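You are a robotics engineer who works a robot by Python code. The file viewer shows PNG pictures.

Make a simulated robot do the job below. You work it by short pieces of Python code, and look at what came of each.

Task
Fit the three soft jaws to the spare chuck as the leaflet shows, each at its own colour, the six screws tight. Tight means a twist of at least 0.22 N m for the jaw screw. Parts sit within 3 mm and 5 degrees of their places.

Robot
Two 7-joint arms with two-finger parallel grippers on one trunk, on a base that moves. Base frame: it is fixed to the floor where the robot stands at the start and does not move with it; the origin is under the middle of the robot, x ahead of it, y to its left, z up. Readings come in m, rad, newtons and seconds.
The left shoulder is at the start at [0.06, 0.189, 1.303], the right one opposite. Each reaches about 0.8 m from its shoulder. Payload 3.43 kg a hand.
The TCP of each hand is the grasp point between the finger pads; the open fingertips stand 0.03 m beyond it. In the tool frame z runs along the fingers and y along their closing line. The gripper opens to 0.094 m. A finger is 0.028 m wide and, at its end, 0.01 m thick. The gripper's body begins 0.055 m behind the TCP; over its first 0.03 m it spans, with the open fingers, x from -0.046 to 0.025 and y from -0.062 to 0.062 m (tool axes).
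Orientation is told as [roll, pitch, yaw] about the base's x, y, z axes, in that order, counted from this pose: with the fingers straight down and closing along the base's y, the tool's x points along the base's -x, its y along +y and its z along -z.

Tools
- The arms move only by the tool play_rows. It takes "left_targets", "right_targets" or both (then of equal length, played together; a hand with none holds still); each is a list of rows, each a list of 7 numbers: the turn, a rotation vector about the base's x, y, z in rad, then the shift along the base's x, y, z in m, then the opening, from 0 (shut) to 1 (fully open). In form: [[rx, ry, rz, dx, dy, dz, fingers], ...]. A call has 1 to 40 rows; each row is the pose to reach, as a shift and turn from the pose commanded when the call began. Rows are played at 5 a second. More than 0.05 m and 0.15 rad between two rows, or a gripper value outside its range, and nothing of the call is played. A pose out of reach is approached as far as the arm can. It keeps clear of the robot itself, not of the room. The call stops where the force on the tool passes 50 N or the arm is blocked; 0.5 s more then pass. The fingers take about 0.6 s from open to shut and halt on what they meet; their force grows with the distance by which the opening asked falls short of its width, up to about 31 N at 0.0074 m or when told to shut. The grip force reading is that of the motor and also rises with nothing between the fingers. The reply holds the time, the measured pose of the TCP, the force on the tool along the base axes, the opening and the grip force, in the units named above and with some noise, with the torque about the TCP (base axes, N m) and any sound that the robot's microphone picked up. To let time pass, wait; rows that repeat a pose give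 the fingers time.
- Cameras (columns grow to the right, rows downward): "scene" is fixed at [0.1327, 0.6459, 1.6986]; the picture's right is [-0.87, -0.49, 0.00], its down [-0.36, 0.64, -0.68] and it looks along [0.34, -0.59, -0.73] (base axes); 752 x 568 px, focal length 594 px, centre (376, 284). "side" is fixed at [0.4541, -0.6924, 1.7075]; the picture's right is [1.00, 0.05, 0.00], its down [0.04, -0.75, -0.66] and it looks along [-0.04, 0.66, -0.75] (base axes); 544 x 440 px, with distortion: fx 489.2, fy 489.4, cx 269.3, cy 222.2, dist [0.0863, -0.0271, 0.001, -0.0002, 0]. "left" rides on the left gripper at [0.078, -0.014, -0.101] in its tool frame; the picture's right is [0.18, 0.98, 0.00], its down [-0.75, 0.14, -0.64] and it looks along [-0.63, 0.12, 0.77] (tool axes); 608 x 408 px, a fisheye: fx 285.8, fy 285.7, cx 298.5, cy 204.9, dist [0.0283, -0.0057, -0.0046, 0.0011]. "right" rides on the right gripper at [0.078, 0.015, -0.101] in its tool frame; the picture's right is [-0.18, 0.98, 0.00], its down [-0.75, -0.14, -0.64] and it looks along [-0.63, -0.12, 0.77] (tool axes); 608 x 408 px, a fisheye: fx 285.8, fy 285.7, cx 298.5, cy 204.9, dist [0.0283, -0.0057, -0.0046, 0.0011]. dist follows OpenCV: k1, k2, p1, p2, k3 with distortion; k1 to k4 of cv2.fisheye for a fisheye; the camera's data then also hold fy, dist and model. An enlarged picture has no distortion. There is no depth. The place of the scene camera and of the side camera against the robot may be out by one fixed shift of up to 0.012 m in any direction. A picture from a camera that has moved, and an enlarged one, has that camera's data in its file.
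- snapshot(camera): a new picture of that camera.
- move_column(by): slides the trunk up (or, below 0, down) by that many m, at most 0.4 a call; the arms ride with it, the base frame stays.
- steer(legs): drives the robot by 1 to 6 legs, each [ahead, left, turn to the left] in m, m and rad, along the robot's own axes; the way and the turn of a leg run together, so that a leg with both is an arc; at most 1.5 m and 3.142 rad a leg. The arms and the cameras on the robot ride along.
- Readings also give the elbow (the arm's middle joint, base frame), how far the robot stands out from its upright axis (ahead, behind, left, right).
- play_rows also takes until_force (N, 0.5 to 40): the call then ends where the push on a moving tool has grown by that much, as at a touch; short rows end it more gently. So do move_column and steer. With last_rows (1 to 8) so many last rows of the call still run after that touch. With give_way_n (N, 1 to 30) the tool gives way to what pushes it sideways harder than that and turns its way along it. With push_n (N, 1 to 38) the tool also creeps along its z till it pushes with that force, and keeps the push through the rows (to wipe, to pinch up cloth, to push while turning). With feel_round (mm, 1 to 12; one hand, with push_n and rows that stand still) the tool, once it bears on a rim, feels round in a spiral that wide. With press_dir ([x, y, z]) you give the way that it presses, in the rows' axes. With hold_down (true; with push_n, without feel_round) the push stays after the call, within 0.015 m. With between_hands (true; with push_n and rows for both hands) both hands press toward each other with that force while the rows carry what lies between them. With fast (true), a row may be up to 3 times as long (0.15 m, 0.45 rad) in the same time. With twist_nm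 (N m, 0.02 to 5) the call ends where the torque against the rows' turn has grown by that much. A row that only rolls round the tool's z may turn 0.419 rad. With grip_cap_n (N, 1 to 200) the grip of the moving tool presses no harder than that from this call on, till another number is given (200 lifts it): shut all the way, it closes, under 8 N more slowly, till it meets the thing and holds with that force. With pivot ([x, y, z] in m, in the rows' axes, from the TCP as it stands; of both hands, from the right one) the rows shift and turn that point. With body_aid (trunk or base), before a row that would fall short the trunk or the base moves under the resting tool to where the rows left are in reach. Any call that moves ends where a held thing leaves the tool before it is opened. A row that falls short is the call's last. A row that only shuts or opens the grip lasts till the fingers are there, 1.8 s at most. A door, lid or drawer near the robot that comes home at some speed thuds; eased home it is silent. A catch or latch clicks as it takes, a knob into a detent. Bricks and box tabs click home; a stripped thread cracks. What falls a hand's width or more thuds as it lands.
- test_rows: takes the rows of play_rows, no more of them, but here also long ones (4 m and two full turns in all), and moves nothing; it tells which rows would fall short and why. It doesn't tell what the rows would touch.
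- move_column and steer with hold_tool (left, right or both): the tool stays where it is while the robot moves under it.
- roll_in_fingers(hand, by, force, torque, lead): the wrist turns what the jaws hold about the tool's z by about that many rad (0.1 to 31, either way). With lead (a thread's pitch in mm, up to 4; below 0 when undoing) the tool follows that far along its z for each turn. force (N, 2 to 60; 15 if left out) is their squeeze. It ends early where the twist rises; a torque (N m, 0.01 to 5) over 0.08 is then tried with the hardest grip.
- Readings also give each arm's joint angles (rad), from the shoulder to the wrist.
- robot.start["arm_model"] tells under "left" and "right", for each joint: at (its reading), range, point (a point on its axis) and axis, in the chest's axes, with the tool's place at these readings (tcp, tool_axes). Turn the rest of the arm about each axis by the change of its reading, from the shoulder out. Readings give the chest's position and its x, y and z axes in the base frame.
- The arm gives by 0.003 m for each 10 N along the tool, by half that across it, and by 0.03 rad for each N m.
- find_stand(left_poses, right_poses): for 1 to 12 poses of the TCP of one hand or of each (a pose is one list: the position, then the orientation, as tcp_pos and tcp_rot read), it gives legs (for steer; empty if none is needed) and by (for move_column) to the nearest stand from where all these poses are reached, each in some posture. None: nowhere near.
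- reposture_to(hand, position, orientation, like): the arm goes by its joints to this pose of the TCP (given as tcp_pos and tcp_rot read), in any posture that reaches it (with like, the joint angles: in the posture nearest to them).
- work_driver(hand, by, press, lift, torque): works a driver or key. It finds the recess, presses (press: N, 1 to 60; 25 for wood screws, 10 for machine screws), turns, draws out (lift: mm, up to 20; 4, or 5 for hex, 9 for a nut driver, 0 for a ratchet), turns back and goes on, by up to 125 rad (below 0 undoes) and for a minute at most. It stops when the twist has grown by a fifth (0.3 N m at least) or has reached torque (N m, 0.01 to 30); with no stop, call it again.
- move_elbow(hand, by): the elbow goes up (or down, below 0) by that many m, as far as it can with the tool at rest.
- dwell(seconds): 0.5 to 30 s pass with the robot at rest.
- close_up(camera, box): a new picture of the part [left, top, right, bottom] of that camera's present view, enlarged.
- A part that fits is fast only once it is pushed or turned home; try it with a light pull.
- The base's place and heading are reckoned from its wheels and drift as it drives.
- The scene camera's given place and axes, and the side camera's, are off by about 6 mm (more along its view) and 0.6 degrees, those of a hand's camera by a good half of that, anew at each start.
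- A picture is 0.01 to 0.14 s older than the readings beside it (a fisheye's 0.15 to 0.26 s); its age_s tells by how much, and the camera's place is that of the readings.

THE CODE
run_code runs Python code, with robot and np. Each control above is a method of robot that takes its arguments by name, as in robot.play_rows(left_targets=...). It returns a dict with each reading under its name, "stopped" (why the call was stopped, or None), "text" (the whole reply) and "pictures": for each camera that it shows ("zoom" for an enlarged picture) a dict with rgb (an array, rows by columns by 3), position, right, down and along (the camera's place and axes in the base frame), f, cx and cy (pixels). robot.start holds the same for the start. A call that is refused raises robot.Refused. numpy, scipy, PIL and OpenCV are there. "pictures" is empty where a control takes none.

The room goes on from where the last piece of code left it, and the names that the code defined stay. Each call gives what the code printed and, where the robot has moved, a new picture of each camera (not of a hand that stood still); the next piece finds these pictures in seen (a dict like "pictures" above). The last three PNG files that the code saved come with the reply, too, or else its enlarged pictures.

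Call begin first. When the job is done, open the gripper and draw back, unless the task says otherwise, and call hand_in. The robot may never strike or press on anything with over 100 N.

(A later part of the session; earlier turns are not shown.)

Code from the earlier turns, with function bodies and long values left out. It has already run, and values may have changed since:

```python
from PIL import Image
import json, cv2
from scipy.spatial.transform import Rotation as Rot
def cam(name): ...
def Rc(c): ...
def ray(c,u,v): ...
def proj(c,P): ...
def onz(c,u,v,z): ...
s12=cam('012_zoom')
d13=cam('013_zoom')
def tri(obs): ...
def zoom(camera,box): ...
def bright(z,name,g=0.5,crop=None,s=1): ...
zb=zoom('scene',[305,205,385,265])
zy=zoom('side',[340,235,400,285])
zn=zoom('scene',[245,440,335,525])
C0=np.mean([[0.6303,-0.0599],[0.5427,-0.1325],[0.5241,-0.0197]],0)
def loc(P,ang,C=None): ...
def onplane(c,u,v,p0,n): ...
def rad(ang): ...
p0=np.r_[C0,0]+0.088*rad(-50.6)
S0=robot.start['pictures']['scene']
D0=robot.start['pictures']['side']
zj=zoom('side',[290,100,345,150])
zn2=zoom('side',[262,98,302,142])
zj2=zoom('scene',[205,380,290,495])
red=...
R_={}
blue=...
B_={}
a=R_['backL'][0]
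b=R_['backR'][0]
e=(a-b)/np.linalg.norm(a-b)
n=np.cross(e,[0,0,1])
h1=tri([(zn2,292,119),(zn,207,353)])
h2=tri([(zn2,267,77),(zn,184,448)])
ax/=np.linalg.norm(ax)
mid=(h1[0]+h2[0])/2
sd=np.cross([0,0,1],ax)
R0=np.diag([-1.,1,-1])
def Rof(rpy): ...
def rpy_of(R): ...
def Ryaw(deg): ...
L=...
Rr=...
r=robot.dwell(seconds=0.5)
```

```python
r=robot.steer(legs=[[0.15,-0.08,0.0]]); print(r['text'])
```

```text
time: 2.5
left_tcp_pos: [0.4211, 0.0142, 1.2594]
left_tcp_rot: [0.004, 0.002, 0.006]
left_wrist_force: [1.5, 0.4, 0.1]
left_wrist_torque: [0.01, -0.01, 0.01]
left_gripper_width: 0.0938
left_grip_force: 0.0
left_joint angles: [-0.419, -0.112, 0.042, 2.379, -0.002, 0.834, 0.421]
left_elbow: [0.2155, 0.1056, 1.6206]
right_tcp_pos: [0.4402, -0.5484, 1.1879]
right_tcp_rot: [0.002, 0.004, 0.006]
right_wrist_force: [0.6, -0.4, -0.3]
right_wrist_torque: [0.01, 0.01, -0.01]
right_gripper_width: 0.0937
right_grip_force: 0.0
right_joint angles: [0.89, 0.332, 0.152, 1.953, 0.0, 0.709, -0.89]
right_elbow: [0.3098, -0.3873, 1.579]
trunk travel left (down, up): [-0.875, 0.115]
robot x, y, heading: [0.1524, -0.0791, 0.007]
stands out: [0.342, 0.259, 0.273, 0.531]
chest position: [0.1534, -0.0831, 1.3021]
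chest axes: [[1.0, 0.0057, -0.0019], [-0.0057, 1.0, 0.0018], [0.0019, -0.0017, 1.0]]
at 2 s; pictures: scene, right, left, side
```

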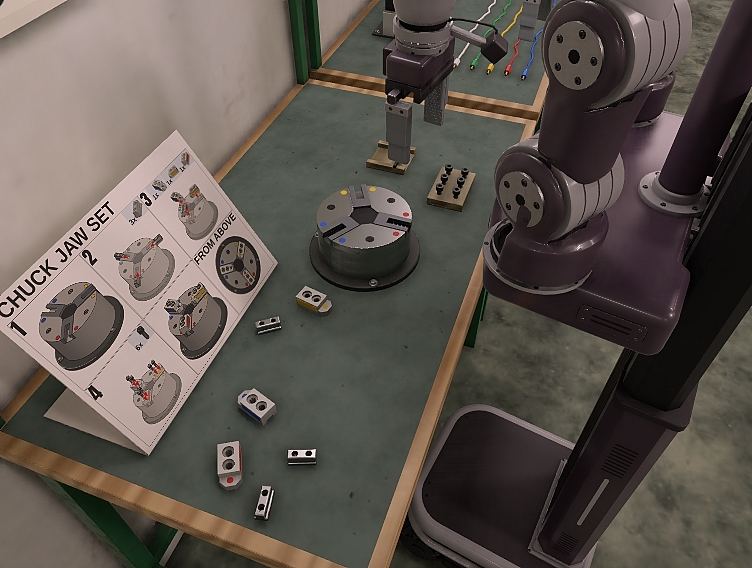

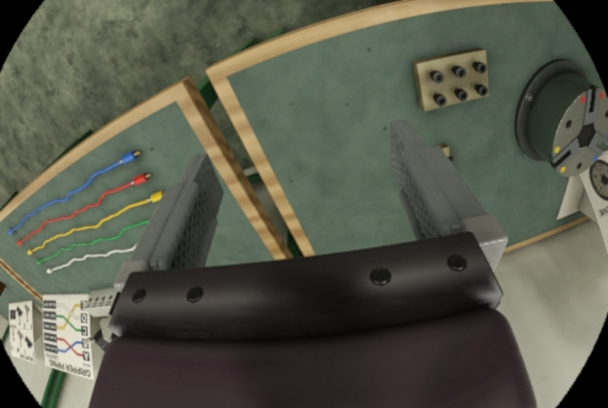

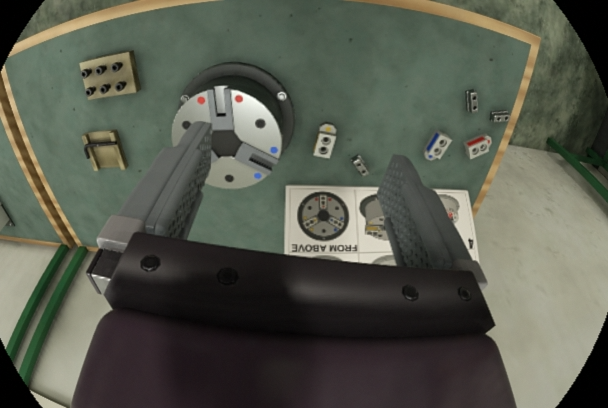

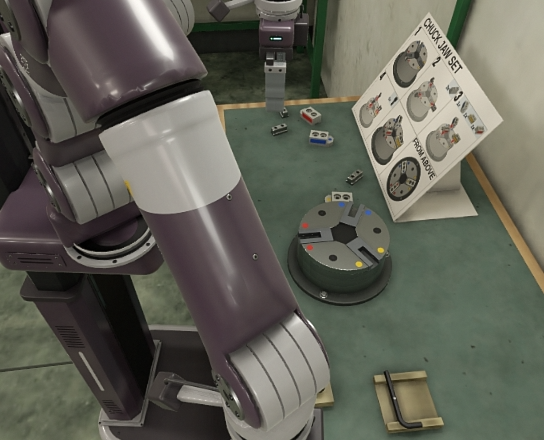

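```python
ST=r
GR={'left':1.0,'right':1.0}
def upd(r):
    global ST
    if 'left_tcp_pos' in r: ST=r
    return r
def pose(h,r=None):
    r=ST if r is None else r
    return np.array(r[h+'_tcp_pos'],float), Rof(r[h+'_tcp_rot'])
def brief(h,r=None):
    r=ST if r is None else r
    s='%s t=%.1f p=%s rpy=%s F=%s T=%s w=%.4f g=%.1f'%(h,r['time'],np.array(r[h+'_tcp_pos']),np.round(np.degrees(r[h+'_tcp_rot']),1),r.get(h+'_mean force',r[h+'_wrist_force']),r[h+'_wrist_torque'],r[h+'_gripper_width'],r[h+'_grip_force'])
    if r.get('stopped'): s+=' STOP:'+str(r['stopped'])
    ex=[l for l in r['text'].split('\n') if not l.startswith(('time','left_','right_','trunk travel','robot x','stands out','chest '))]
    if ex: s+=' | '+' / '.join(ex)
    print(s)
def mkrows(d,rv,g,step,astep,hold=0,ease=True):
    n=max(1,int(np.ceil(max(np.linalg.norm(d)/step,np.linalg.norm(rv)/astep)-1e-9)))
    if ease and n>=3:
        w=np.ones(n+2); w[0]=w[-1]=0.5; w[-2]=0.8
        s=np.cumsum(w)/w.sum()
    else: s=np.arange(1,n+1)/n
    rows=[[*(rv*k),*(d*k),g] for k in s]
    rows+= [rows[-1]]*hold
    return [[float(x) for x in q] for q in rows]
def rel(h,d=(0,0,0),rv=(0,0,0),g=None,step=0.03,astep=0.12,hold=0,ease=True,**kw):
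    if g is not None: GR[h]=g
    d=np.array(d,float); rv=np.array(rv,float)
    rows=mkrows(d,rv,GR[h],step,astep,hold,ease)
    if len(rows)>40:
        r=rel(h,d/2,rv/2,None,step,astep,0,ease,**kw)
        if r['stopped']: return r
        return rel(h,d/2,rv/2,None,step,astep,hold,ease,**kw)
    return upd(robot.play_rows(**{h+'_targets':rows},**kw))
def goto(h,p=None,R=None,**kw):
    p0,Rm=pose(h)
    d=np.zeros(3) if p is None else np.array(p,float)-p0
    rv=np.zeros(3) if R is None else Rot.from_matrix(R@Rm.T).as_rotvec()
    return rel(h,d,rv,**kw)
def test(h,p,R):
    p0,Rm=pose(h); d=np.array(p,float)-p0; rv=Rot.from_matrix(R@Rm.T).as_rotvec()
    rows=mkrows(d,rv,GR[h],0.05,0.15,0,False)[:40]
    print(robot.test_rows(**{h+'_targets':rows})['text'])
def meanpose(h,n=4):
    ps=[];rs=[]
    for i in range(n):
        r=upd(robot.dwell(seconds=0.5)); p,R=pose(h,r); ps.append(p); rs.append(R)
    return np.mean(ps,0), Rot.from_matrix(rs).mean().as_matrix(), np.std(ps,0)
zf=zoom('scene',[365,40,470,180]); bright(zf,'a.png',0.7)
r=goto('left',[0.56,-0.07,1.10],Ryaw(0),hold=2); brief('left')
print(meanpose('left',6))
print(r['pictures'].keys())
```

```text
left t=5.7 p=[ 0.5604 -0.0682  1.1008] rpy=[-0.1  0.2 -0.2] F=[0.33, -0.02, -0.25] T=[-0.05, -0.02, 0.02] w=0.0938 g=0.0 | left joints allow a turn about the tool's z of: [3.491, -2.443]
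(array([ 0.5606, -0.0679,  1.1008]), array([[-1.   ,  0.004, -0.004],
       [ 0.004,  1.   , -0.001],
       [ 0.004, -0.001, -1.   ]]), array([0., 0., 0.]))
dict_keys([])
at 9 s; pictures: scene, left, side, a.png
```

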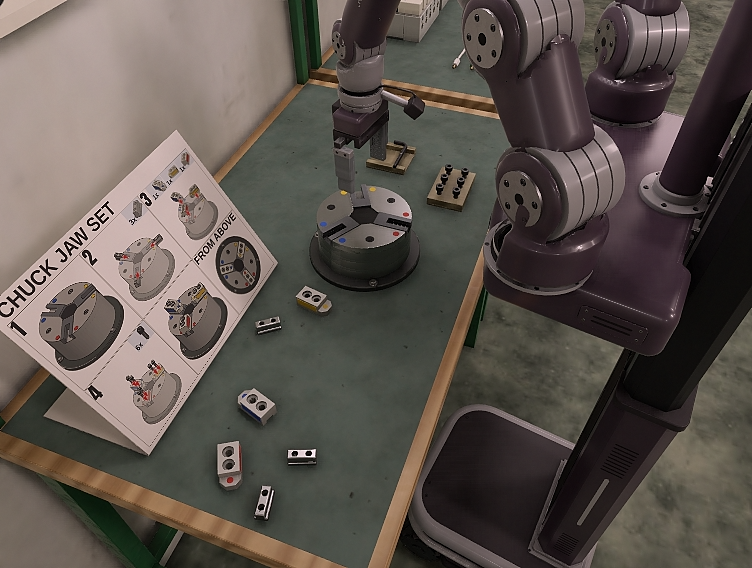

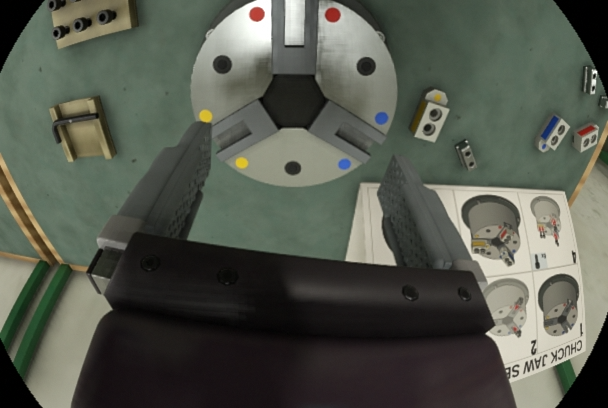

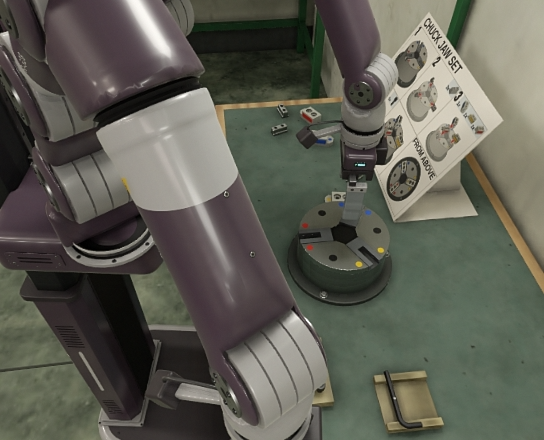

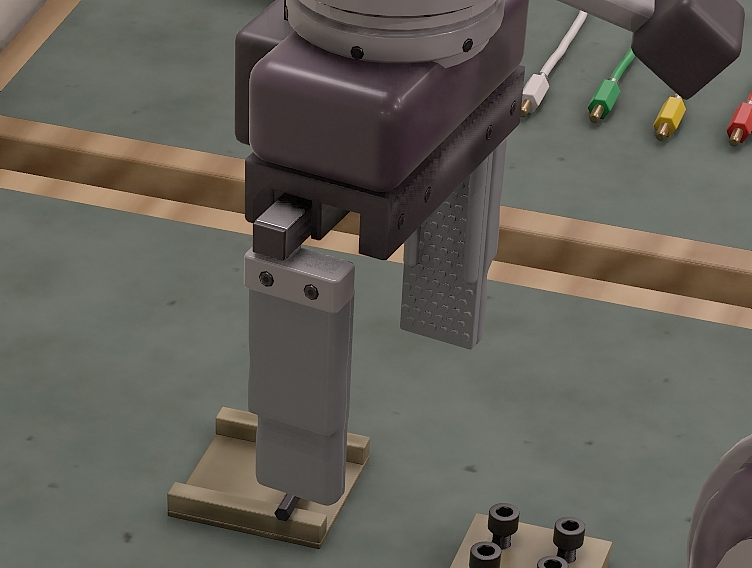

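```python
DOT={'y1':[0.6328,-0.1087,0.9796],'y2':[0.5895,-0.1442,0.9797],'r1':[0.4999,-0.1104,0.9796],'r2':[0.4905,-0.0548,0.9797],'b1':[0.5647,0.0064,0.9796],'b2':[0.6173,-0.0132,0.9795]}
DOT={k:np.array(v) for k,v in DOT.items()}
def score(rgb,col):
    a=rgb.astype(float); R,G,B=a[...,0],a[...,1],a[...,2]
    if col=='r': return R-(G+B)/2
    if col=='b': return B-(R+G)/2
    return (R+G)/2-B
def finddot(pic,P,col,rdot=0.0055,win=2.8):
    uv=proj(pic,P)[0]
    circ=proj(pic,[P+rdot*np.array([np.cos(t),np.sin(t),0]) for t in np.linspace(0,2*np.pi,24,endpoint=False)])
    A0=cv2.contourArea(circ.astype(np.float32)); rr=np.abs(circ-uv).max()
    w=int(rr*win)+3; H,W=pic['rgb'].shape[:2]; u,v=int(uv[0]),int(uv[1])
    if not(rr+3<u<W-rr-3 and rr+3<v<H-rr-3): return None
    u0,v0=max(0,u-w),max(0,v-w)
    s=score(pic['rgb'][v0:v+w,u0:u+w],col); bg=np.median(s); mx=np.percentile(s,99)
    if mx-bg<45: return None
    m=(s>(bg+mx)/2).astype(np.uint8); n,lab,st,ce=cv2.connectedComponentsWithStats(m)
    if n<2: return None
    i=1+np.argmax(st[1:,4]); mm=cv2.dilate((lab==i).astype(np.uint8),np.ones((5,5),np.uint8))
    x,y,ww,hh=st[i,:4]
    if x==0 or y==0 or x+ww==s.shape[1] or y+hh==s.shape[0]: return None
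    top=np.median(s[lab==i]); wt=np.clip(((s-bg)/(top-bg)-0.15)/0.7,0,1)*mm
    yy,xx=np.mgrid[:s.shape[0],:s.shape[1]]
    return np.array([(wt*xx).sum()/wt.sum()+u0,(wt*yy).sum()/wt.sum()+v0]), wt.sum()/A0
def snap(c):
    r=robot.snapshot(camera=c); return r['pictures'][c]
OBS={'left':[],'right':[]}
def observe(h):
    upd(robot.dwell(seconds=0.6)); p,R=pose(h); pic=snap(h); o={}
    for k,P in DOT.items():
        f=finddot(pic,P,k[0])
        if f is not None: o[k]=f
    OBS[h].append((p,R,pic,o))
    print(np.round(p,3),np.round(np.degrees(rpy_of(R))),{k:(np.round(v[0]-proj(pic,DOT[k])[0],1).tolist(),round(float(v[1]),2)) for k,v in o.items()})
observe('left')
def Rdeg(r,p,y): return Rof(np.radians([r,p,y]))
for p,a in [([0.59,-0.07,1.10],(0,0,0)),([0.59,-0.07,1.05],(0,0,0)),([0.585,-0.05,1.08],(0,0,45)),([0.566,-0.04,1.08],(0,0,90)),([0.585,-0.09,1.08],(0,0,-45)),([0.566,-0.10,1.08],(0,0,-90))]:
    r=goto('left',p,Rdeg(*a)); 
    if r['stopped']: brief('left')
    observe('left')
brief('left')
```

```text
[ 0.561 -0.068  1.101] [-0.  0. -0.] {'y1': ([-0.4, -9.3], 1.27), 'y2': ([-0.0, -9.5], 1.21), 'r1': ([0.2, -9.8], 1.02), 'r2': ([-1.6, -9.9], 1.04), 'b1': ([-1.4, -10.0], 1.15), 'b2': ([-0.9, -9.8], 1.19)}
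[ 0.588 -0.069  1.1  ] [-0. -0.  0.] {'y1': ([-0.8, -10.9], 1.2), 'y2': ([-0.2, -10.9], 1.19), 'b1': ([-2.0, -11.4], 1.13), 'b2': ([-1.4, -11.3], 1.15)}
[ 0.589 -0.07   1.05 ] [ 0.  0. -0.] {'y1': ([1.0, -14.7], 1.21), 'y2': ([2.5, -14.7], 1.17), 'b1': ([-2.3, -14.9], 1.12), 'b2': ([-0.8, -15.0], 1.14)}
[ 0.586 -0.051  1.08 ] [-0.  0. 45.] {'y1': ([5.5, -10.4], 1.15), 'r2': ([3.1, -9.4], 1.12), 'b1': ([3.6, -10.2], 1.16), 'b2': ([4.3, -10.4], 1.18)}
[ 0.565 -0.038  1.08 ] [ 0.  0. 90.] {'r1': ([5.4, -4.2], 1.12), 'r2': ([5.2, -6.4], 1.17), 'b1': ([6.1, -6.9], 1.18), 'b2': ([7.1, -7.1], 1.16)}
[ 0.585 -0.092  1.08 ] [ -0.   0. -45.] {'y1': ([-4.0, -8.6], 1.21), 'y2': ([-3.3, -8.5], 1.2), 'r1': ([-3.0, -7.8], 1.12), 'b1': ([-6.5, -7.6], 1.09), 'b2': ([-5.8, -8.8], 1.14)}
[ 0.566 -0.099  1.08 ] [ -0.  -0. -90.] {'y1': ([-6.5, -3.7], 1.16), 'y2': ([-5.1, -4.0], 1.11), 'r1': ([-4.0, -2.8], 1.15), 'r2': ([-3.7, -0.1], 1.1), 'b2': ([-8.6, -1.2], 1.1)}
left t=25.9 p=[ 0.5664 -0.0993  1.0795] rpy=[ -0.5  -0.3 -89.9] F=[-0.1, -0.01, 0.23] T=[0.01, 0.05, -0.01] w=0.0938 g=0.0
at 26 s; pictures: scene, left, side
```

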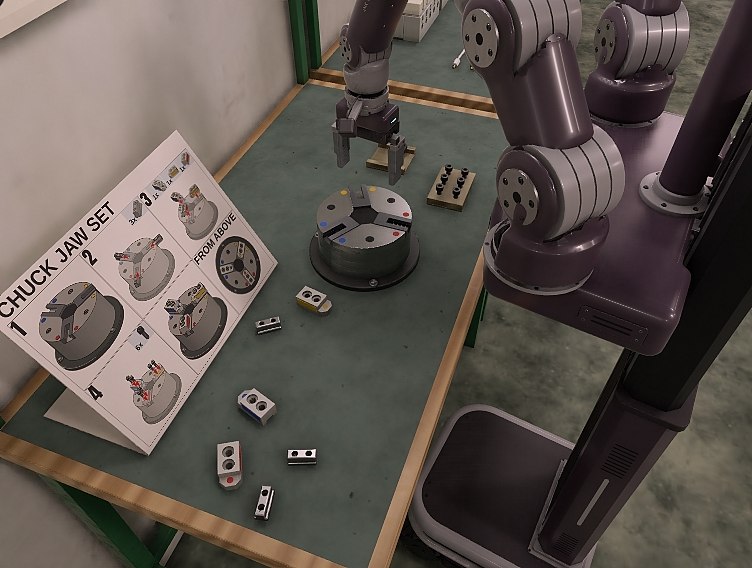

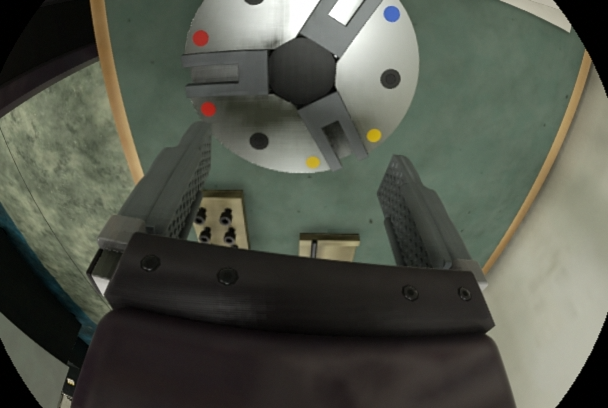

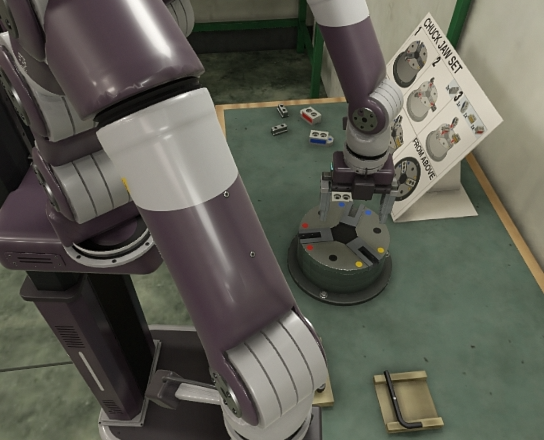

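```python
from scipy.optimize import least_squares
for p,a in [([0.53,-0.07,1.07],(0,0,-20)),([0.53,-0.07,1.07],(0,-20,0)),([0.54,-0.07,1.08],(20,0,0)),([0.54,-0.07,1.08],(-20,0,0)),([0.53,-0.07,1.09],(0,15,0)),([0.50,-0.08,1.04],(0,0,10)),([0.59,0.0,1.04],(0,0,69))]:
    r=goto('left',p,Rdeg(*a)); 
    if r['stopped']: brief('left')
    observe('left')
MOUNT={}
def nominal(h):
    Rs=[];ts=[]
    for p,R,pic,o in OBS[h]:
        Rs.append(R.T@Rc(pic)); ts.append(R.T@(pic['position']-p))
    print('nominal spread',np.std(ts,0)*1000)
    return np.mean(ts,0), Rot.from_matrix(Rs).mean().as_matrix()
def withmount(pic,p,R,t,Rm):
    c=dict(pic); M=R@Rm; c['position']=p+R@t; c['right'],c['down'],c['along']=M.T; return c
def calib(h,amin=1.05):
    t0,Rm0=nominal(h); ks=list(DOT)
    def res(x):
        t=t0+x[:3]; Rm=Rot.from_rotvec(x[3:6]).as_matrix()@Rm0; out=[]
        for p,R,pic,o in OBS[h]:
            c=withmount(pic,p,R,t,Rm)
            for k,(uv,a) in o.items():
                if a<amin: continue
                i=ks.index(k); out+=list(proj(c,DOT[k]+x[6+3*i:9+3*i])[0]-uv)
        return np.array(out)
    s=least_squares(res,np.zeros(24),loss='soft_l1',f_scale=0.5,x_scale=0.001); x=s.x
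    print('rms px',np.sqrt(np.mean(res(x)**2)),'dt mm',x[:3]*1000,'drot deg',np.degrees(x[3:6]))
    D={k:DOT[k]+x[6+3*i:9+3*i] for i,k in enumerate(ks)}
    for k in ks: print(k,D[k],(D[k]-DOT[k])*1000)
    rr=res(x).reshape(-1,2); j=0
    for p,R,pic,o in OBS[h]:
        n=sum(a>=amin for uv,a in o.values())
        if n: print(np.round(np.degrees(rpy_of(R))),n,rr[j:j+n].mean(0),rr[j:j+n].std(0)); j+=n
    MOUNT[h]=dict(t0=t0,R0=Rm0,t=t0+x[:3],R=Rot.from_rotvec(x[3:6]).as_matrix()@Rm0)
    return D
DL=calib('left')
```

```text
[ 0.532 -0.07   1.07 ] [  0.   0. -20.] {'y1': ([-2.8, -9.5], 1.3), 'y2': ([-2.8, -9.9], 1.29), 'r1': ([-3.0, -11.7], 1.13), 'r2': ([-4.8, -11.6], 1.03), 'b1': ([-4.1, -11.3], 1.14), 'b2': ([-4.5, -10.7], 0.91)}
[ 0.528 -0.069  1.069] [ -0. -20.   0.] {'y1': ([-1.4, -10.2], 1.4), 'y2': ([-1.5, -11.7], 1.33), 'r1': ([-0.0, -16.1], 1.18), 'r2': ([-0.7, -16.2], 1.17), 'b1': ([-0.1, -12.0], 1.22), 'b2': ([-0.5, -10.4], 1.27)}
[ 0.54  -0.071  1.082] [20. -0. -0.] {'y2': ([-4.8, -10.5], 0.98), 'r1': ([-3.1, -11.5], 1.05), 'r2': ([-4.3, -11.0], 1.1), 'b1': ([-3.6, -9.5], 1.18), 'b2': ([-3.2, -8.9], 1.25)}
[ 0.54  -0.07   1.081] [-20.  -0.  -0.] {'y1': ([2.3, -8.9], 1.32), 'y2': ([2.8, -9.0], 1.27), 'r1': ([3.4, -10.1], 1.09), 'r2': ([1.6, -10.7], 1.02), 'b1': ([1.7, -11.0], 1.11), 'b2': ([0.1, -10.0], 0.77)}
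[ 0.53  -0.069  1.088] [ 0. 15.  0.] {'y1': ([-1.1, -9.3], 1.24), 'r1': ([-0.7, -9.7], 1.0), 'r2': ([-2.4, -9.7], 1.04), 'b1': ([-2.4, -9.8], 1.12), 'b2': ([-1.9, -9.7], 1.16)}
[ 0.5   -0.08   1.041] [-0.  0. 10.] {'y1': ([-0.6, -12.7], 1.04), 'r1': ([1.0, -15.7], 1.13), 'r2': ([-1.0, -15.6], 1.13), 'b1': ([-0.8, -12.3], 1.22), 'b2': ([-0.1, -12.3], 0.85)}
[ 0.591 -0.001  1.04 ] [ 0.  0. 69.] {'r2': ([4.4, -8.1], 1.11), 'b1': ([7.0, -11.1], 1.16), 'b2': ([8.7, -11.7], 1.17)}
nominal spread [0.8864 0.6234 0.9558]
rms px 0.694733479528926 dt mm [-2.3662 -1.9836  2.5258] drot deg [-0.3959 -0.0161 -0.4789]
y1 [ 0.6299 -0.1101  0.9691] [ -2.8951  -1.4045 -10.5421]
y2 [ 0.5863 -0.1458  0.9699] [-3.2349 -1.6352 -9.7784]
r1 [ 0.4953 -0.1121  0.9709] [-4.6471 -1.7089 -8.7473]
r2 [ 0.4856 -0.057   0.97  ] [-4.9093 -2.1939 -9.6691]
b1 [0.5603 0.0054 0.9699] [-4.4113 -1.0394 -9.6962]
b2 [ 0.6134 -0.0137  0.9689] [ -3.9299  -0.549  -10.6437]
[-0.  0. -0.] 4 [ 0.1746 -1.476 ] [0.1498 0.0446]
[-0. -0.  0.] 4 [0.1253 0.7941] [0.1365 0.1934]
[ 0.  0. -0.] 4 [-0.2836  1.4013] [0.2156 0.2825]
[-0.  0. 45.] 4 [0.8463 0.8856] [0.0906 0.1848]
[ 0.  0. 90.] 4 [-0.379  -0.6942] [0.1659 0.154 ]
[ -0.   0. -45.] 5 [-0.13   -0.2068] [0.0457 0.1424]
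[ -0.  -0. -90.] 5 [-0.0291 -0.0049] [0.1178 0.1752]
[  0.   0. -20.] 4 [-0.1592 -0.9816] [0.0829 0.0851]
[ -0. -20.   0.] 6 [-0.6121  0.3777] [0.3161 0.234 ]
[20. -0. -0.] 3 [ 0.224  -0.0289] [0.296  0.2896]
[-20.  -0.  -0.] 4 [ 1.4416 -0.0562] [0.1821 0.2118]
[ 0. 15.  0.] 3 [-0.4948  0.8442] [0.1932 0.1464]
[-0.  0. 10.] 3 [ 0.1698 -0.4394] [0.1271 0.2906]
[ 0.  0. 69.] 3 [ 0.618  -0.4728] [0.5009 0.2468]
at 44 s; pictures: scene, left, side
```

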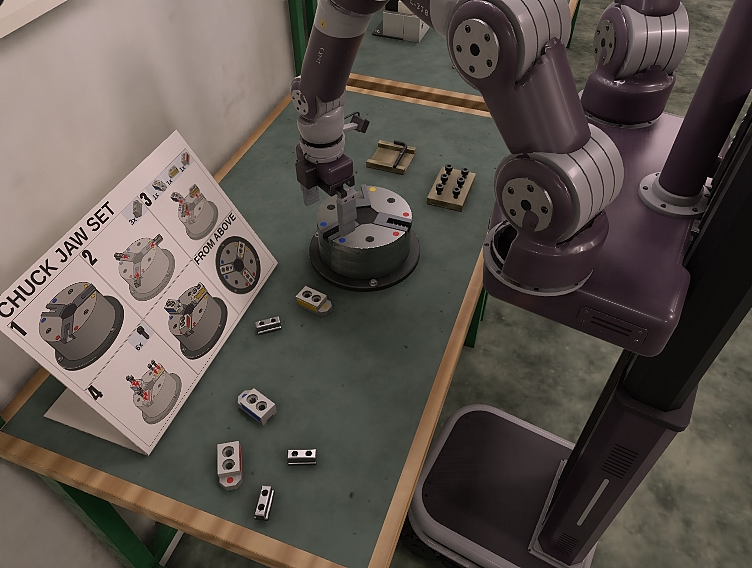

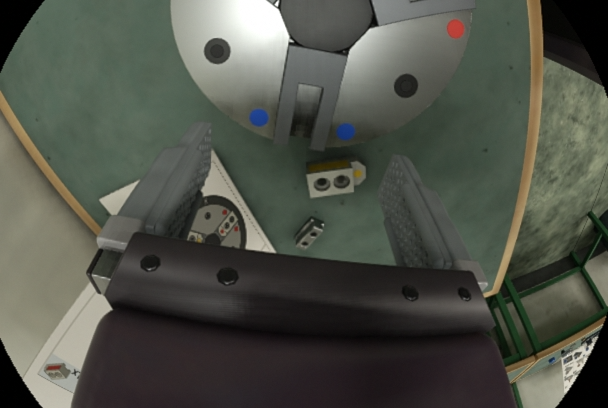

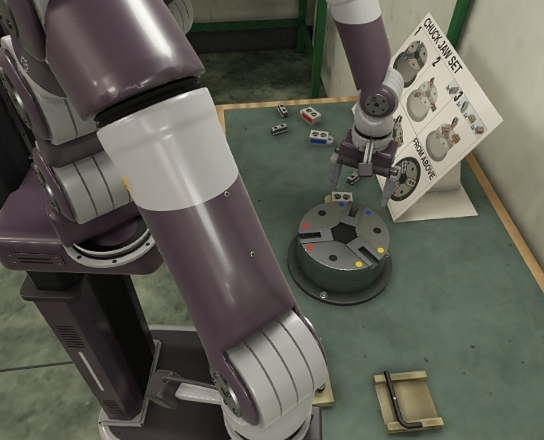

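```python
def corr(pic,x):
    c=dict(pic); M=Rc(pic); c['position']=pic['position']+M@x[:3]; M2=M@Rot.from_rotvec(x[3:6]).as_matrix(); c['right'],c['down'],c['along']=M2.T; return c
CX={}
def calib2(h,amin=1.05):
    ks=list(DOT)
    def res(x):
        out=[]
        for p,R,pic,o in OBS[h]:
            c=corr(pic,x)
            for k,(uv,a) in o.items():
                if a<amin: continue
                i=ks.index(k); out+=list(proj(c,DOT[k]+x[6+3*i:9+3*i])[0]-uv)
        return np.array(out)
    s=least_squares(res,np.zeros(24),loss='soft_l1',f_scale=0.5,x_scale=0.001); x=s.x
    print('rms px',np.sqrt(np.mean(res(x)**2)),'dt mm',x[:3]*1000,'drot deg',np.degrees(x[3:6]))
    D={k:DOT[k]+x[6+3*i:9+3*i] for i,k in enumerate(ks)}
    for k in ks: print(k,D[k],(D[k]-DOT[k])*1000)
    rr=res(x).reshape(-1,2); j=0
    for p,R,pic,o in OBS[h]:
        n=sum(a>=amin for uv,a in o.values())
        if n: print(np.round(np.degrees(rpy_of(R))),n,rr[j:j+n].mean(0),rr[j:j+n].std(0)); j+=n
    CX[h]=x[:6]
    return D
DL2=calib2('left')
M=MOUNT['left']
for p,R,pic,o in OBS['left']:
    Rt=Rc(pic)@M['R0'].T; pt=pic['position']-Rt@M['t0']
    print((pt-p)*1000, np.degrees(Rot.from_matrix(Rt@R.T).as_rotvec()))
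print(M)
```

```text
rms px 0.6098098864902823 dt mm [-2.5576  2.4673  1.83  ] drot deg [ 0.3444  0.5815 -0.1546]
y1 [ 0.6286 -0.1104  0.9722] [-4.2123 -1.6619 -7.4227]
y2 [ 0.5852 -0.1461  0.973 ] [-4.2883 -1.8782 -6.7421]
r1 [ 0.4948 -0.1131  0.9728] [-5.0808 -2.7248 -6.7983]
r2 [ 0.4853 -0.0579  0.9732] [-5.2323 -3.142  -6.4653]
b1 [0.5598 0.0048 0.9717] [-4.9312 -1.6274 -7.92  ]
b2 [ 0.6124 -0.0149  0.9722] [-4.8592 -1.7135 -7.3376]
[-0.  0. -0.] 4 [-0.1831 -0.1384] [0.1048 0.1918]
[-0. -0.  0.] 4 [0.457  1.0937] [0.2408 0.2218]
[ 0.  0. -0.] 4 [-0.6234  1.7644] [0.645  0.3119]
[-0.  0. 45.] 4 [-0.2547 -0.0769] [0.2984 0.1811]
[ 0.  0. 90.] 4 [ 0.4246 -0.0534] [0.2926 0.1004]
[ -0.   0. -45.] 5 [-0.4364  0.2042] [0.1207 0.1691]
[ -0.  -0. -90.] 5 [-0.0684 -0.7315] [0.1788 0.1805]
[  0.   0. -20.] 4 [0.2419 0.2169] [0.0464 0.0227]
[ -0. -20.   0.] 6 [ 0.4457 -0.3294] [0.426 0.348]
[20. -0. -0.] 3 [-0.078  -0.9593] [0.148 0.127]
[-20.  -0.  -0.] 4 [-0.722 -0.49 ] [0.2719 0.2077]
[ 0. 15.  0.] 3 [0.0641 0.4845] [0.0762 0.1299]
[-0.  0. 10.] 3 [0.3589 0.1908] [0.4064 0.1691]
[ 0.  0. 69.] 3 [ 0.2713 -0.044 ] [0.291  0.0668]
[-1.1604 -0.1525 -0.3387] [ 0.0153 -0.0204  0.0906]
[-0.3894 -0.5744  0.3509] [ 0.0229  0.0023 -0.0712]
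[ 0.403   0.0754 -2.2103] [0.0485 0.0078 0.0658]
[-0.8463  0.8794  0.4534] [0.0917 0.0682 0.0362]
[-0.0828 -1.0747  0.8305] [ 0.0563 -0.0293  0.0117]
[ 0.0015 -0.217  -0.1752] [-0.1086  0.047  -0.0177]
[-0.433  -2.1375  0.2136] [ 0.1154 -0.1365  0.0609]
[-1.0735 -0.3566 -0.0079] [-0.164   0.0161  0.0602]
[-0.0655 -1.0005  2.3169] [-0.0324 -0.1366 -0.1638]
[0.765  0.7885 0.4636] [ 0.0417 -0.08   -0.1234]
[ 0.1838  0.7037 -0.7225] [0.0232 0.0412 0.0624]
[ 0.3339 -0.563   0.7451] [-0.0982  0.1434  0.0295]
[ 0.0128 -0.5151 -1.0735] [ 0.0578  0.1112 -0.0531]
[-1.2038 -0.5485 -0.7374] [-0.0384  0.028  -0.0266]
{'t0': array([ 0.0788, -0.0147, -0.1014]), 'R0': array([[ 0.1842, -0.7537, -0.6308],
       [ 0.9829,  0.1417,  0.1177],
       [ 0.0006, -0.6417,  0.7669]]), 't': array([ 0.0764, -0.0167, -0.0989]), 'R': array([[ 0.1924, -0.7524, -0.63  ],
       [ 0.9813,  0.1435,  0.1283],
       [-0.0061, -0.6429,  0.7659]])}
at 44 s; pictures: none, as the robot has not moved
```

```python
SL={'b':0.,'r':120.,'y':240.}
def chuckpt(ch,col,r,s,dz=0):
    a=np.radians(ch[3]+SL[col]); return np.array([ch[0]+r*np.cos(a)-s*np.sin(a),ch[1]+r*np.sin(a)+s*np.cos(a),ch[2]+dz])
SIDE={'b1':1,'b2':-1,'r1':1,'r2':-1,'y1':1,'y2':-1}
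def fused(h,p,R,pic):
    M=MOUNT[h]; Rt=Rc(pic)@M['R0'].T; pt=pic['position']-R@M['t0']
    return (p+pt)/2, Rot.from_matrix([R,Rt]).mean().as_matrix()
def bundle(h,ch0,amin=1.05,fixdots=None):
    M=MOUNT[h]; obs=[(*fused(h,p,R,pic),pic,{k:v for k,v in o.items() if v[1]>amin}) for p,R,pic,o in OBS[h]]; obs=[o for o in obs if o[3]]; N=len(obs)
    def res(x):
        t=M['t0']+x[:3]; Rm=Rot.from_rotvec(x[3:6]).as_matrix()@M['R0']; ch=np.r_[x[6:9],np.degrees(x[9])]; rd,sd=x[10:12]; out=[]
        for j,(p,R,pic,o) in enumerate(obs):
            e=x[12+6*j:18+6*j]; c=withmount(pic,p+e[:3],Rot.from_rotvec(e[3:]).as_matrix()@R,t,Rm)
            P=[chuckpt(ch,k[0],rd,sd*SIDE[k]) for k in o]
            out+=list(((proj(c,P)-np.array([v[0] for v in o.values()]))/0.12).ravel())
            out+=list(e[:3]/0.0005)+list(e[3:]/0.0015)
        if fixdots is not None: out+=list((x[10:12]-fixdots)/0.00002)
        return np.array(out)
    x0=np.r_[np.zeros(6),ch0[:3],np.radians(ch0[3]),0.072,0.028,np.zeros(6*N)]
    s=least_squares(res,x0,loss='soft_l1',f_scale=2,x_scale=0.001); x=s.x
    cov=np.linalg.inv(s.jac.T@s.jac); sd=np.sqrt(np.diag(cov))
    print('chi rms',np.sqrt(np.mean(res(x)**2)))
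    print('dt',x[:3]*1000,'+-',sd[:3]*1000,'rot',np.degrees(x[3:6]),'+-',np.degrees(sd[3:6]))
    print('chuck',x[6:9],np.degrees(x[9]),'+-',sd[6:9]*1000,np.degrees(sd[9]),'dots',x[10:12]*1000,sd[10:12]*1000)
    E=x[12:].reshape(-1,6); print('pose err sd mm',E[:,:3].std(0)*1000,'deg',np.degrees(E[:,3:].std(0)))
    M['t']=M['t0']+x[:3]; M['R']=Rot.from_rotvec(x[3:6]).as_matrix()@M['R0']
    return np.r_[x[6:9],np.degrees(x[9])],x[10:12]
CH,DD=bundle('left',[0.561,-0.072,0.971,69.5])
z1=zoom('left',[150,90,270,200]); z2=zoom('left',[350,130,470,240]); z3=zoom('left',[240,35,370,165])
for z in (z1,z2,z3): print({k:v for k,v in z.items() if k!='rgb'})
```

```text
chi rms 0.4203054850167778
dt [-1.964  -1.2027  1.8357] +- [0.3863 0.3899 0.9437] rot [-0.2534 -0.1091 -0.1975] +- [0.0584 0.0518 0.1698]
chuck [ 0.5613 -0.0727  0.9716] 69.56519734413773 +- [0.2386 0.2372 0.9122] 0.16639722811021634 dots [72.0448 28.0218] [0.2821 0.1108]
pose err sd mm [0.3596 0.234  0.4551] deg [0.0179 0.0201 0.0266]
{'position': array([ 0.5758, -0.0802,  1.141 ]), 'right': array([-0.9836,  0.18  ,  0.008 ]), 'down': array([0.1432, 0.7542, 0.6407]), 'along': array([ 0.1094,  0.6314, -0.7677]), 'f': 1212.9, 'cx': 729.2, 'cy': 596.7, 'age_s': 0.192}
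{'position': array([ 0.5758, -0.0802,  1.141 ]), 'right': array([-0.9836,  0.18  ,  0.008 ]), 'down': array([0.1432, 0.7542, 0.6407]), 'along': array([ 0.1094,  0.6314, -0.7677]), 'f': 1188.5, 'cx': -216.8, 'cy': 401.0, 'age_s': 0.192}
{'position': array([ 0.5758, -0.0802,  1.141 ]), 'right': array([-0.9836,  0.18  ,  0.008 ]), 'down': array([0.1432, 0.7542, 0.6407]), 'along': array([ 0.1094,  0.6314, -0.7677]), 'f': 1118.2, 'cx': 273.6, 'cy': 764.7, 'age_s': 0.192}
at 44 s; pictures: 079_zoom.png, 080_zoom.png, 081_zoom.png
```

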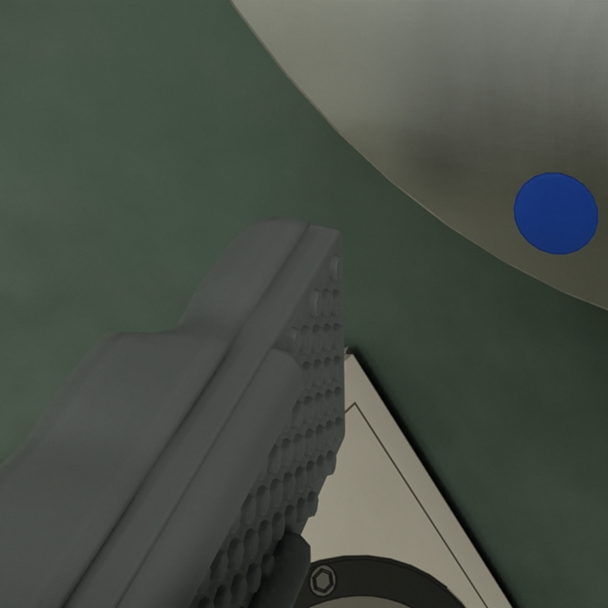

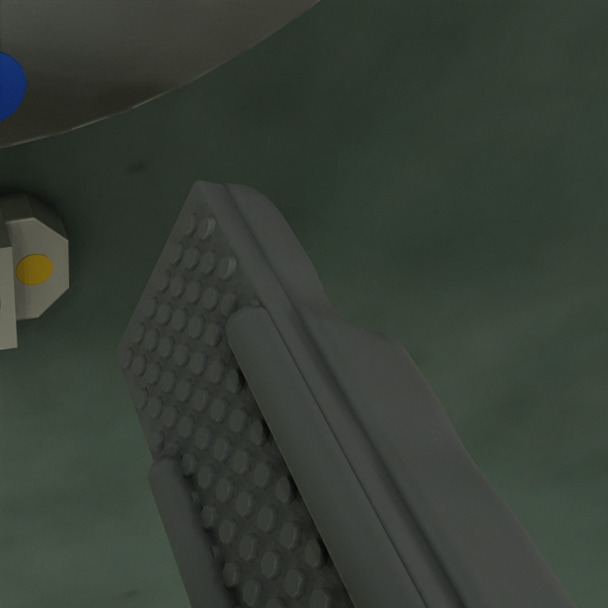

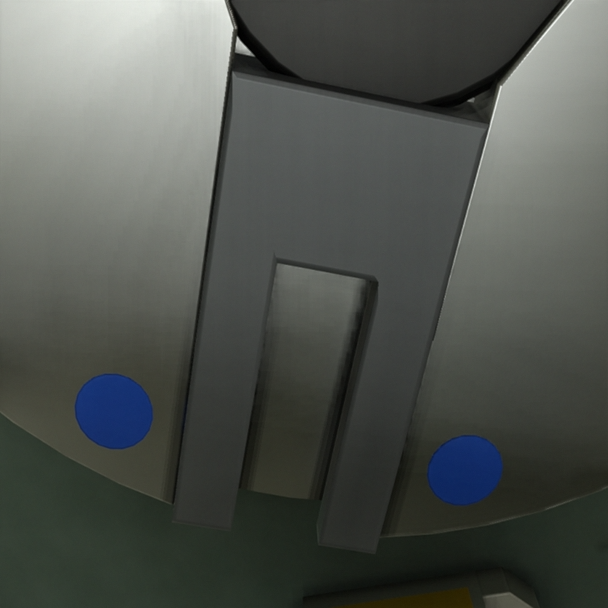

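```python
def toolcam(h,pic):
    M=MOUNT[h]; return withmount(pic,np.zeros(3),np.eye(3),M['t'],M['R'])
def worldcam(h,pic):
    p,R=pose(h); pf,Rf=fused(h,p,R,pic); M=MOUNT[h]; return withmount(pic,pf,Rf,M['t'],M['R'])
for z,uv in [(z1,(339,230)),(z1,(345,438)),(z2,(195,182)),(z2,(118,360))]:
    print(onz(toolcam('left',z),*uv,0.03)*1000)
pic=snap('left')
for k in ('b1','b2'):
    P=chuckpt(CH,'b',0.072,0.028*SIDE[k]); a=finddot(worldcam('left',pic),P,'b'); b=finddot(worldcam('left',z3),P,'b',win=1.8)
    if a and b:
        d=ray(z3,*b[0])[1]; print(k,a,b, proj(pic,pic['position']+d)[0]-a[0])
c=worldcam('left',z3)
for uv in [(273,257),(379,280),(172,522),(232,529),(318,543),(378,552),(232,70),(488,126)]: print(uv,loc(onz(c,*uv,CH[2]+0.002),CH[3],CH[:2]))
```

```text
[ 14.11   -47.6726  30.    ]
[-13.5417 -47.3595  30.    ]
[13.9193 48.3359 30.    ]
[-14.3375  49.1985  30.    ]
b1 (array([345.356 , 131.1459]), np.float64(1.1978420750083665)) (array([464.5022, 469.797 ]), np.float64(1.1985760426296697)) [0.5416 0.5606]
b2 (array([258.5058, 117.0432]), np.float64(1.17679268894195)) (array([113.3941, 410.8707]), np.float64(1.1907011185338556)) [0.4626 0.5783]
(273, 257) [ 45.7348  -7.7402 973.571 ]
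(379, 280) [ 46.1377   7.656  973.571 ]
(172, 522) [ 88.9985 -16.7209 973.571 ]
(232, 529) [ 88.5643  -6.85   973.571 ]
(318, 543) [ 88.6553   7.6273 973.571 ]
(378, 552) [ 88.579   17.8666 973.571 ]
(232, 70) [ 24.5006 -16.8867 973.571 ]
(488, 126) [ 24.7982  17.1495 973.571 ]
at 44 s; pictures: none, as the robot has not moved
```

```python
_fd=finddot
def finddot(*a,**k):
    f=_fd(*a,**k)
    return None if f is None else (f[0]+0.5,f[1])
OBS['left']=[(p,R,pic,{k:(v[0]+0.5,v[1]) for k,v in o.items()}) for p,R,pic,o in OBS['left']]
CH,DD=bundle('left',CH)
for z,uv in [(z1,(339,230)),(z1,(345,438)),(z2,(195,182)),(z2,(118,360))]:
    print(onz(toolcam('left',z),*uv,0.03)*1000)
BASEPIC={h:robot.start['pictures'][h] for h in ('left','right','scene','side')}
OFF=np.array([-0.0044,-0.002,-0.008])   # robot frame minus fixed-camera frame
def fixcam(pic):
    c=dict(pic); c['position']=pic['position']+OFF; return c
def nowcam(h):
    if h in ('scene','side'): return fixcam(BASEPIC[h])
    p,R=pose(h); M=MOUNT[h]; return withmount(BASEPIC[h],p,R,M['t'],M['R'])
def look(h,P,rad_=0.035,raw=False):
    P=np.array(P,float); c=nowcam(h)
    pts=[P+rad_*(np.cos(t)*c['right']+np.sin(t)*c['down']) for t in np.linspace(0,6.28,12)]
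    uv=proj(c,pts); H,W=c['rgb'].shape[:2]
    box=[max(0,uv[:,0].min()),max(0,uv[:,1].min()),min(W,uv[:,0].max()),min(H,uv[:,1].max())]
    z=zoom(h,np.round(box))
    return fixcam(z) if h in ('scene','side') else worldcam(h,z)
def ortho(c,P,ex,ey,half=0.03,ppm=10):
    n=int(2*half*1000*ppm); g=(np.arange(n)+0.5)/ppm/1000-half
    X,Y=np.meshgrid(g,-g); W=np.array(P)+X[...,None]*ex+Y[...,None]*ey
    uv=proj(c,W.reshape(-1,3)).reshape(n,n,2).astype(np.float32)-0.5
    return cv2.remap(c['rgb'],uv[...,0],uv[...,1],cv2.INTER_LINEAR)
def frame(yaw,p): 
    T=np.eye(4); T[:3,:3]=Rot.from_euler('z',yaw,degrees=True).as_matrix(); T[:3,3]=p; return T
def ap(T,P): return np.atleast_2d(P)@T[:3,:3].T+T[:3,3]
def circ(x,y,z,r,n=40): t=np.linspace(0,2*np.pi,n+1); return np.c_[x+r*np.cos(t),y+r*np.sin(t),np.full(n+1,z)]
def rect(x0,x1,y0,y1,z): return np.array([[x0,y0,z],[x1,y0,z],[x1,y1,z],[x0,y1,z],[x0,y0,z]])
def overlay(c,polys,name,g=0.6,col=(255,0,255),s=1):
    a=(255*(c['rgb']/255.)**g).astype(np.uint8).copy()
    if s!=1: a=cv2.resize(a,None,fx=s,fy=s,interpolation=cv2.INTER_CUBIC)
    for P in polys:
        uv=proj(c,P)*s-0.5; cv2.polylines(a,[np.round(uv*16).astype(np.int32)],False,col,1,cv2.LINE_AA,4)
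    if name: Image.fromarray(a).save(name)
    return a
ZT=0.880
# nut model: origin in the middle of the top face
NUT=[circ(0.01,0,0,0.005),circ(-0.01,0,0,0.005),rect(-0.02,0.02,-0.006,0.006,0)]
nC=np.array([0.6129,0.1786,0.9068])+OFF
goto('left',[0.585,0.11,1.07],Ryaw(49))
ex=Ryaw(48.7)[:,0]
goto('left',np.r_[(nC-0.016*ex)[:2],0.975],Ryaw(48.7),hold=2); brief('left')
c=look('left',nC,0.033); overlay(c,[ap(frame(48.7,nC),q) for q in NUT],'a.png')
```

```text
chi rms 0.42124607606066855
dt [-1.8801 -1.3469  1.9376] +- [0.3867 0.3902 0.9426] rot [-0.1813 -0.0525 -0.1629] +- [0.0584 0.0518 0.17  ]
chuck [ 0.5613 -0.0727  0.9715] 69.57467444517373 +- [0.2388 0.2374 0.9123] 0.16658883149155349 dots [72.0616 28.0277] [0.282  0.1108]
pose err sd mm [0.3623 0.2336 0.4554] deg [0.0183 0.0209 0.0284]
[ 14.4007 -47.9873  30.    ]
[-13.2056 -47.6844  30.    ]
[14.2111 47.8697 30.    ]
[-13.9726  48.6992  30.    ]
left t=47.8 p=[0.6181 0.1897 0.976 ] rpy=[ 0.  -0.3 48.9] F=[0.68, 0.0, 0.22] T=[0.03, 0.01, -0.02] w=0.0938 g=0.0 | left joints allow a turn about the tool's z of: [3.665, -2.269]
at 48 s; pictures: scene, left, side, a.png
```

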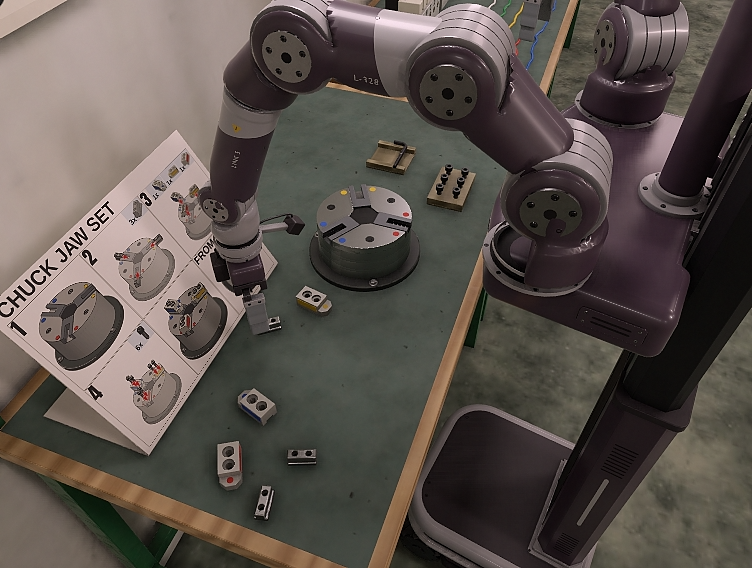

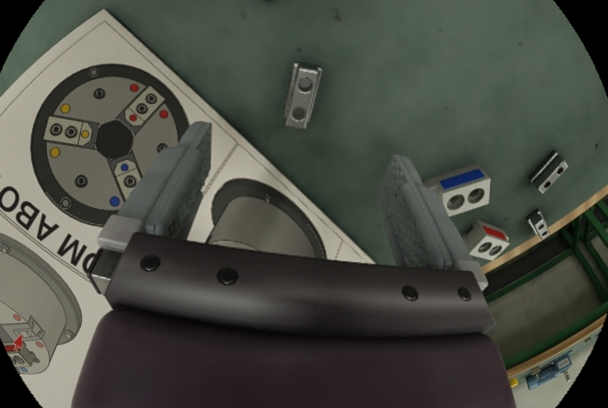

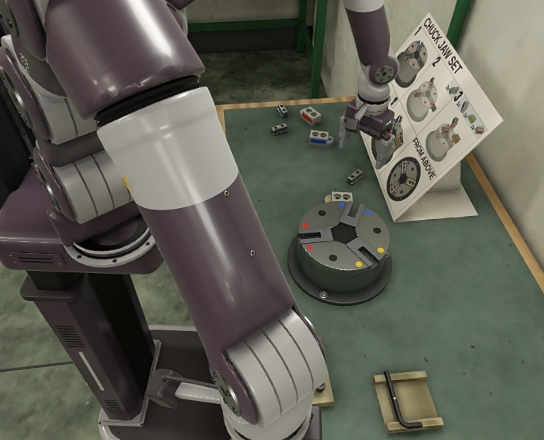

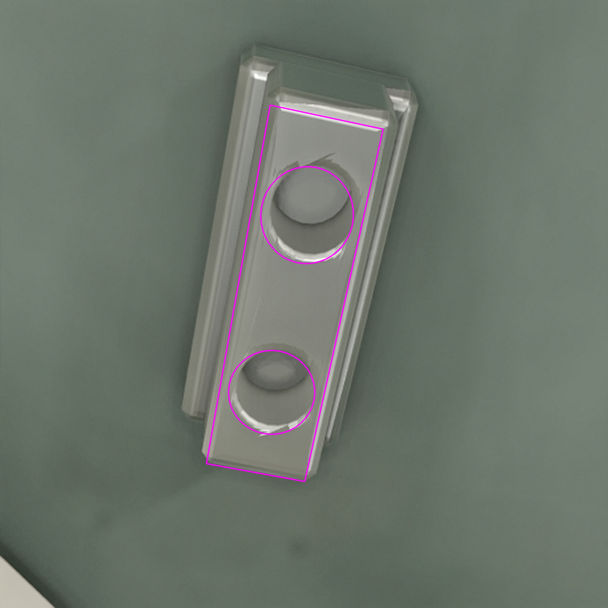

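```python
LA,LB,LC=[np.array(v)+OFF for v in ([0.6906,0.0451,0.8916],[0.6223,0.459,0.8909],[0.8355,0.0701,1.1527])]
LN=np.cross(LB-LA,LC-LA); LN/=np.linalg.norm(LN); LN*=np.sign(LN[2])
def leafclear(p,R):
    pts=[[x,y,z] for x in(-0.046,0.025) for y in(-0.062,0.062) for z in(-0.055,-0.085)]+[[x,y,0.03] for x in(-0.014,0.014) for y in(-0.04,0.04)]+[[0.1,-0.014,-0.11]]
    return min((p+R@np.array(q)-LA)@LN for q in pts)
p,R=pose('left'); print('clear',leafclear(np.r_[p[:2],0.91],R))
nCm=(onz(c,309,212,nC[2])+onz(c,273,389,nC[2]))/2; print(nCm-nC)
tgt=nCm-0.016*ex
goto('left',np.r_[tgt[:2],0.925],Ryaw(48.7),g=0.5,step=0.02,hold=2); brief('left')
r=rel('left',[0,0,-0.022],step=0.001,ease=False,until_force=3); brief('left')
upd(robot.dwell(seconds=0.6)); brief('left')
```

```text
clear 0.004423328738630252
[-0.0004 -0.0003  0.    ]
left t=49.3 p=[0.6192 0.1892 0.9259] rpy=[ 0.   0.2 48.5] F=[-0.03, 0.2, -0.24] T=[0.03, 0.04, 0.03] w=0.0471 g=0.1 | left joints allow a turn about the tool's z of: [3.665, -2.269]
left t=53.5 p=[0.6196 0.1893 0.9102] rpy=[ 0.   0.2 48.5] F=[0.2, 0.4, 0.4] T=[0.01, 0.01, 0.0] w=0.0471 g=0.1 STOP:stopped in row 18 (left hand): the force on the tool changed by as much as was asked; the commanded pose now lies on the row's line, as far along as the tool got | left joints allow a turn about the tool's z of: [3.665, -2.269] / stopped in row 18 (left hand): the force on the tool changed by as much as was asked; the commanded pose now lies on the row's line, as far along as the tool got
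left t=54.1 p=[0.6197 0.1893 0.9102] rpy=[ 0.   0.2 48.5] F=[-0.07, -0.04, 0.34] T=[0.0, -0.01, 0.0] w=0.0471 g=0.1
at 54 s; pictures: scene, left, side
```

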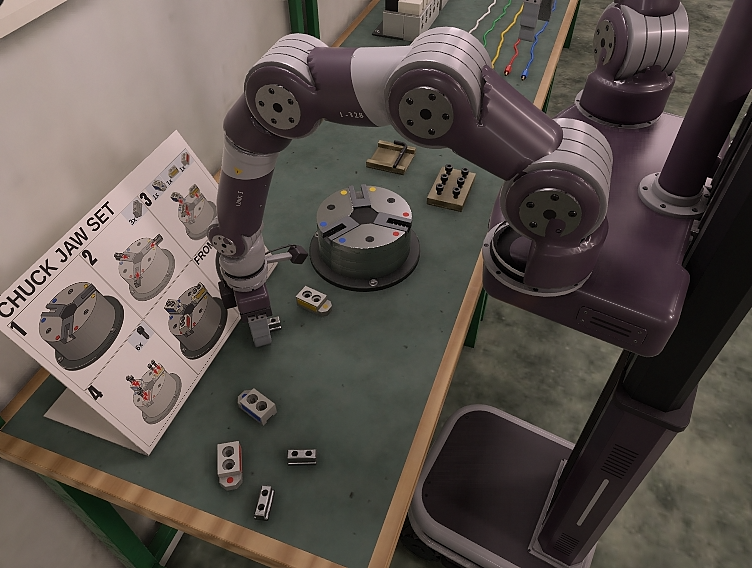

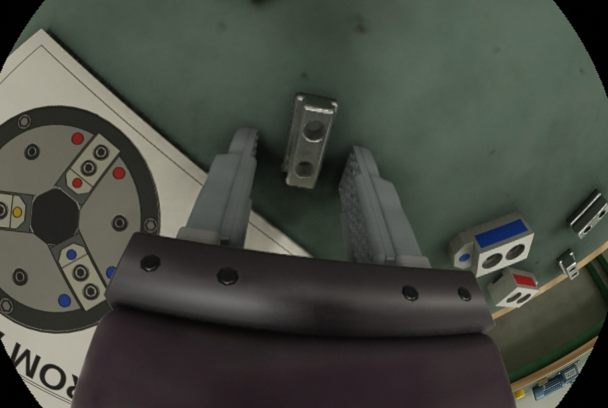

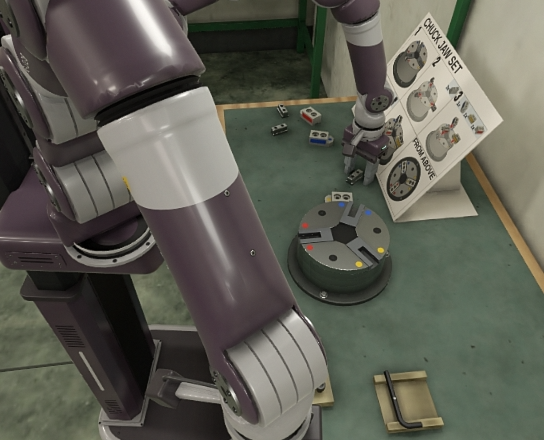

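```python
def brief(h,r=None):
    r=ST if r is None else r
    s='%s t=%.1f p=%s rpy=%s F=%s T=%s w=%.4f g=%.1f'%(h,r['time'],np.array(r[h+'_tcp_pos']),np.round(np.degrees(r[h+'_tcp_rot']),1),r.get(h+'_mean force',r[h+'_wrist_force']),r[h+'_wrist_torque'],r[h+'_gripper_width'],r[h+'_grip_force'])
    ex=[l for l in r['text'].split('\n') if not l.startswith(('time','left_','right_','trunk travel','robot x','stands out','chest ','left joints allow','right joints allow'))]
    if ex: s+=' | '+' / '.join(ex)
    print(s)
rel('left',[0,0,0.009],g=0.25,step=0.005,hold=2); brief('left')
rel('left',g=0.0,hold=4); brief('left')
def lookT(h,Pt,rad_=0.03):
    p,R=pose(h); c=look(h,p+R@np.array(Pt),rad_); return toolcam(h,c),c
def toolT(x,y,z,yaw=0,pitch=0,roll=0):
    # part frame (z up) expressed in the tool frame; part x along tool x
    T=np.eye(4); T[:3,:3]=np.diag([1.,-1,-1])@Rot.from_euler('xyz',[roll,pitch,yaw],degrees=True).as_matrix(); T[:3,3]=[x,y,z]; return T
ct0,_=lookT('left',[0.016,0,0.025],0.028)
a0=overlay(ct0,[ap(toolT(0.016,0,0.020),q) for q in NUT],'a.png')
rel('left',[0,0,0.03],step=0.01); rel('left',[-0.02,-0.02,0.05],hold=2); brief('left')
ct,_=lookT('left',[0.016,0,0.025],0.028)
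a1=overlay(ct,[ap(toolT(0.016,0,0.020),q) for q in NUT],'b.png')
```

```text
left t=54.9 p=[0.6201 0.1881 0.9195] rpy=[ 0.1  0.2 48.5] F=[0.06, 0.05, -0.12] T=[0.0, 0.01, 0.0] w=0.0229 g=0.1
left t=56.3 p=[0.6198 0.188  0.9196] rpy=[ 0.1  0.2 48.5] F=[-0.24, -0.07, 0.23] T=[-0.02, 0.01, 0.01] w=0.0138 g=30.9
left t=58.8 p=[0.6004 0.1689 0.999 ] rpy=[ 0.1  0.2 48.5] F=[-0.3, -0.24, -0.25] T=[-0.04, -0.04, -0.01] w=0.0138 g=31.2
at 59 s; pictures: scene, left, side, a.png, b.png
```

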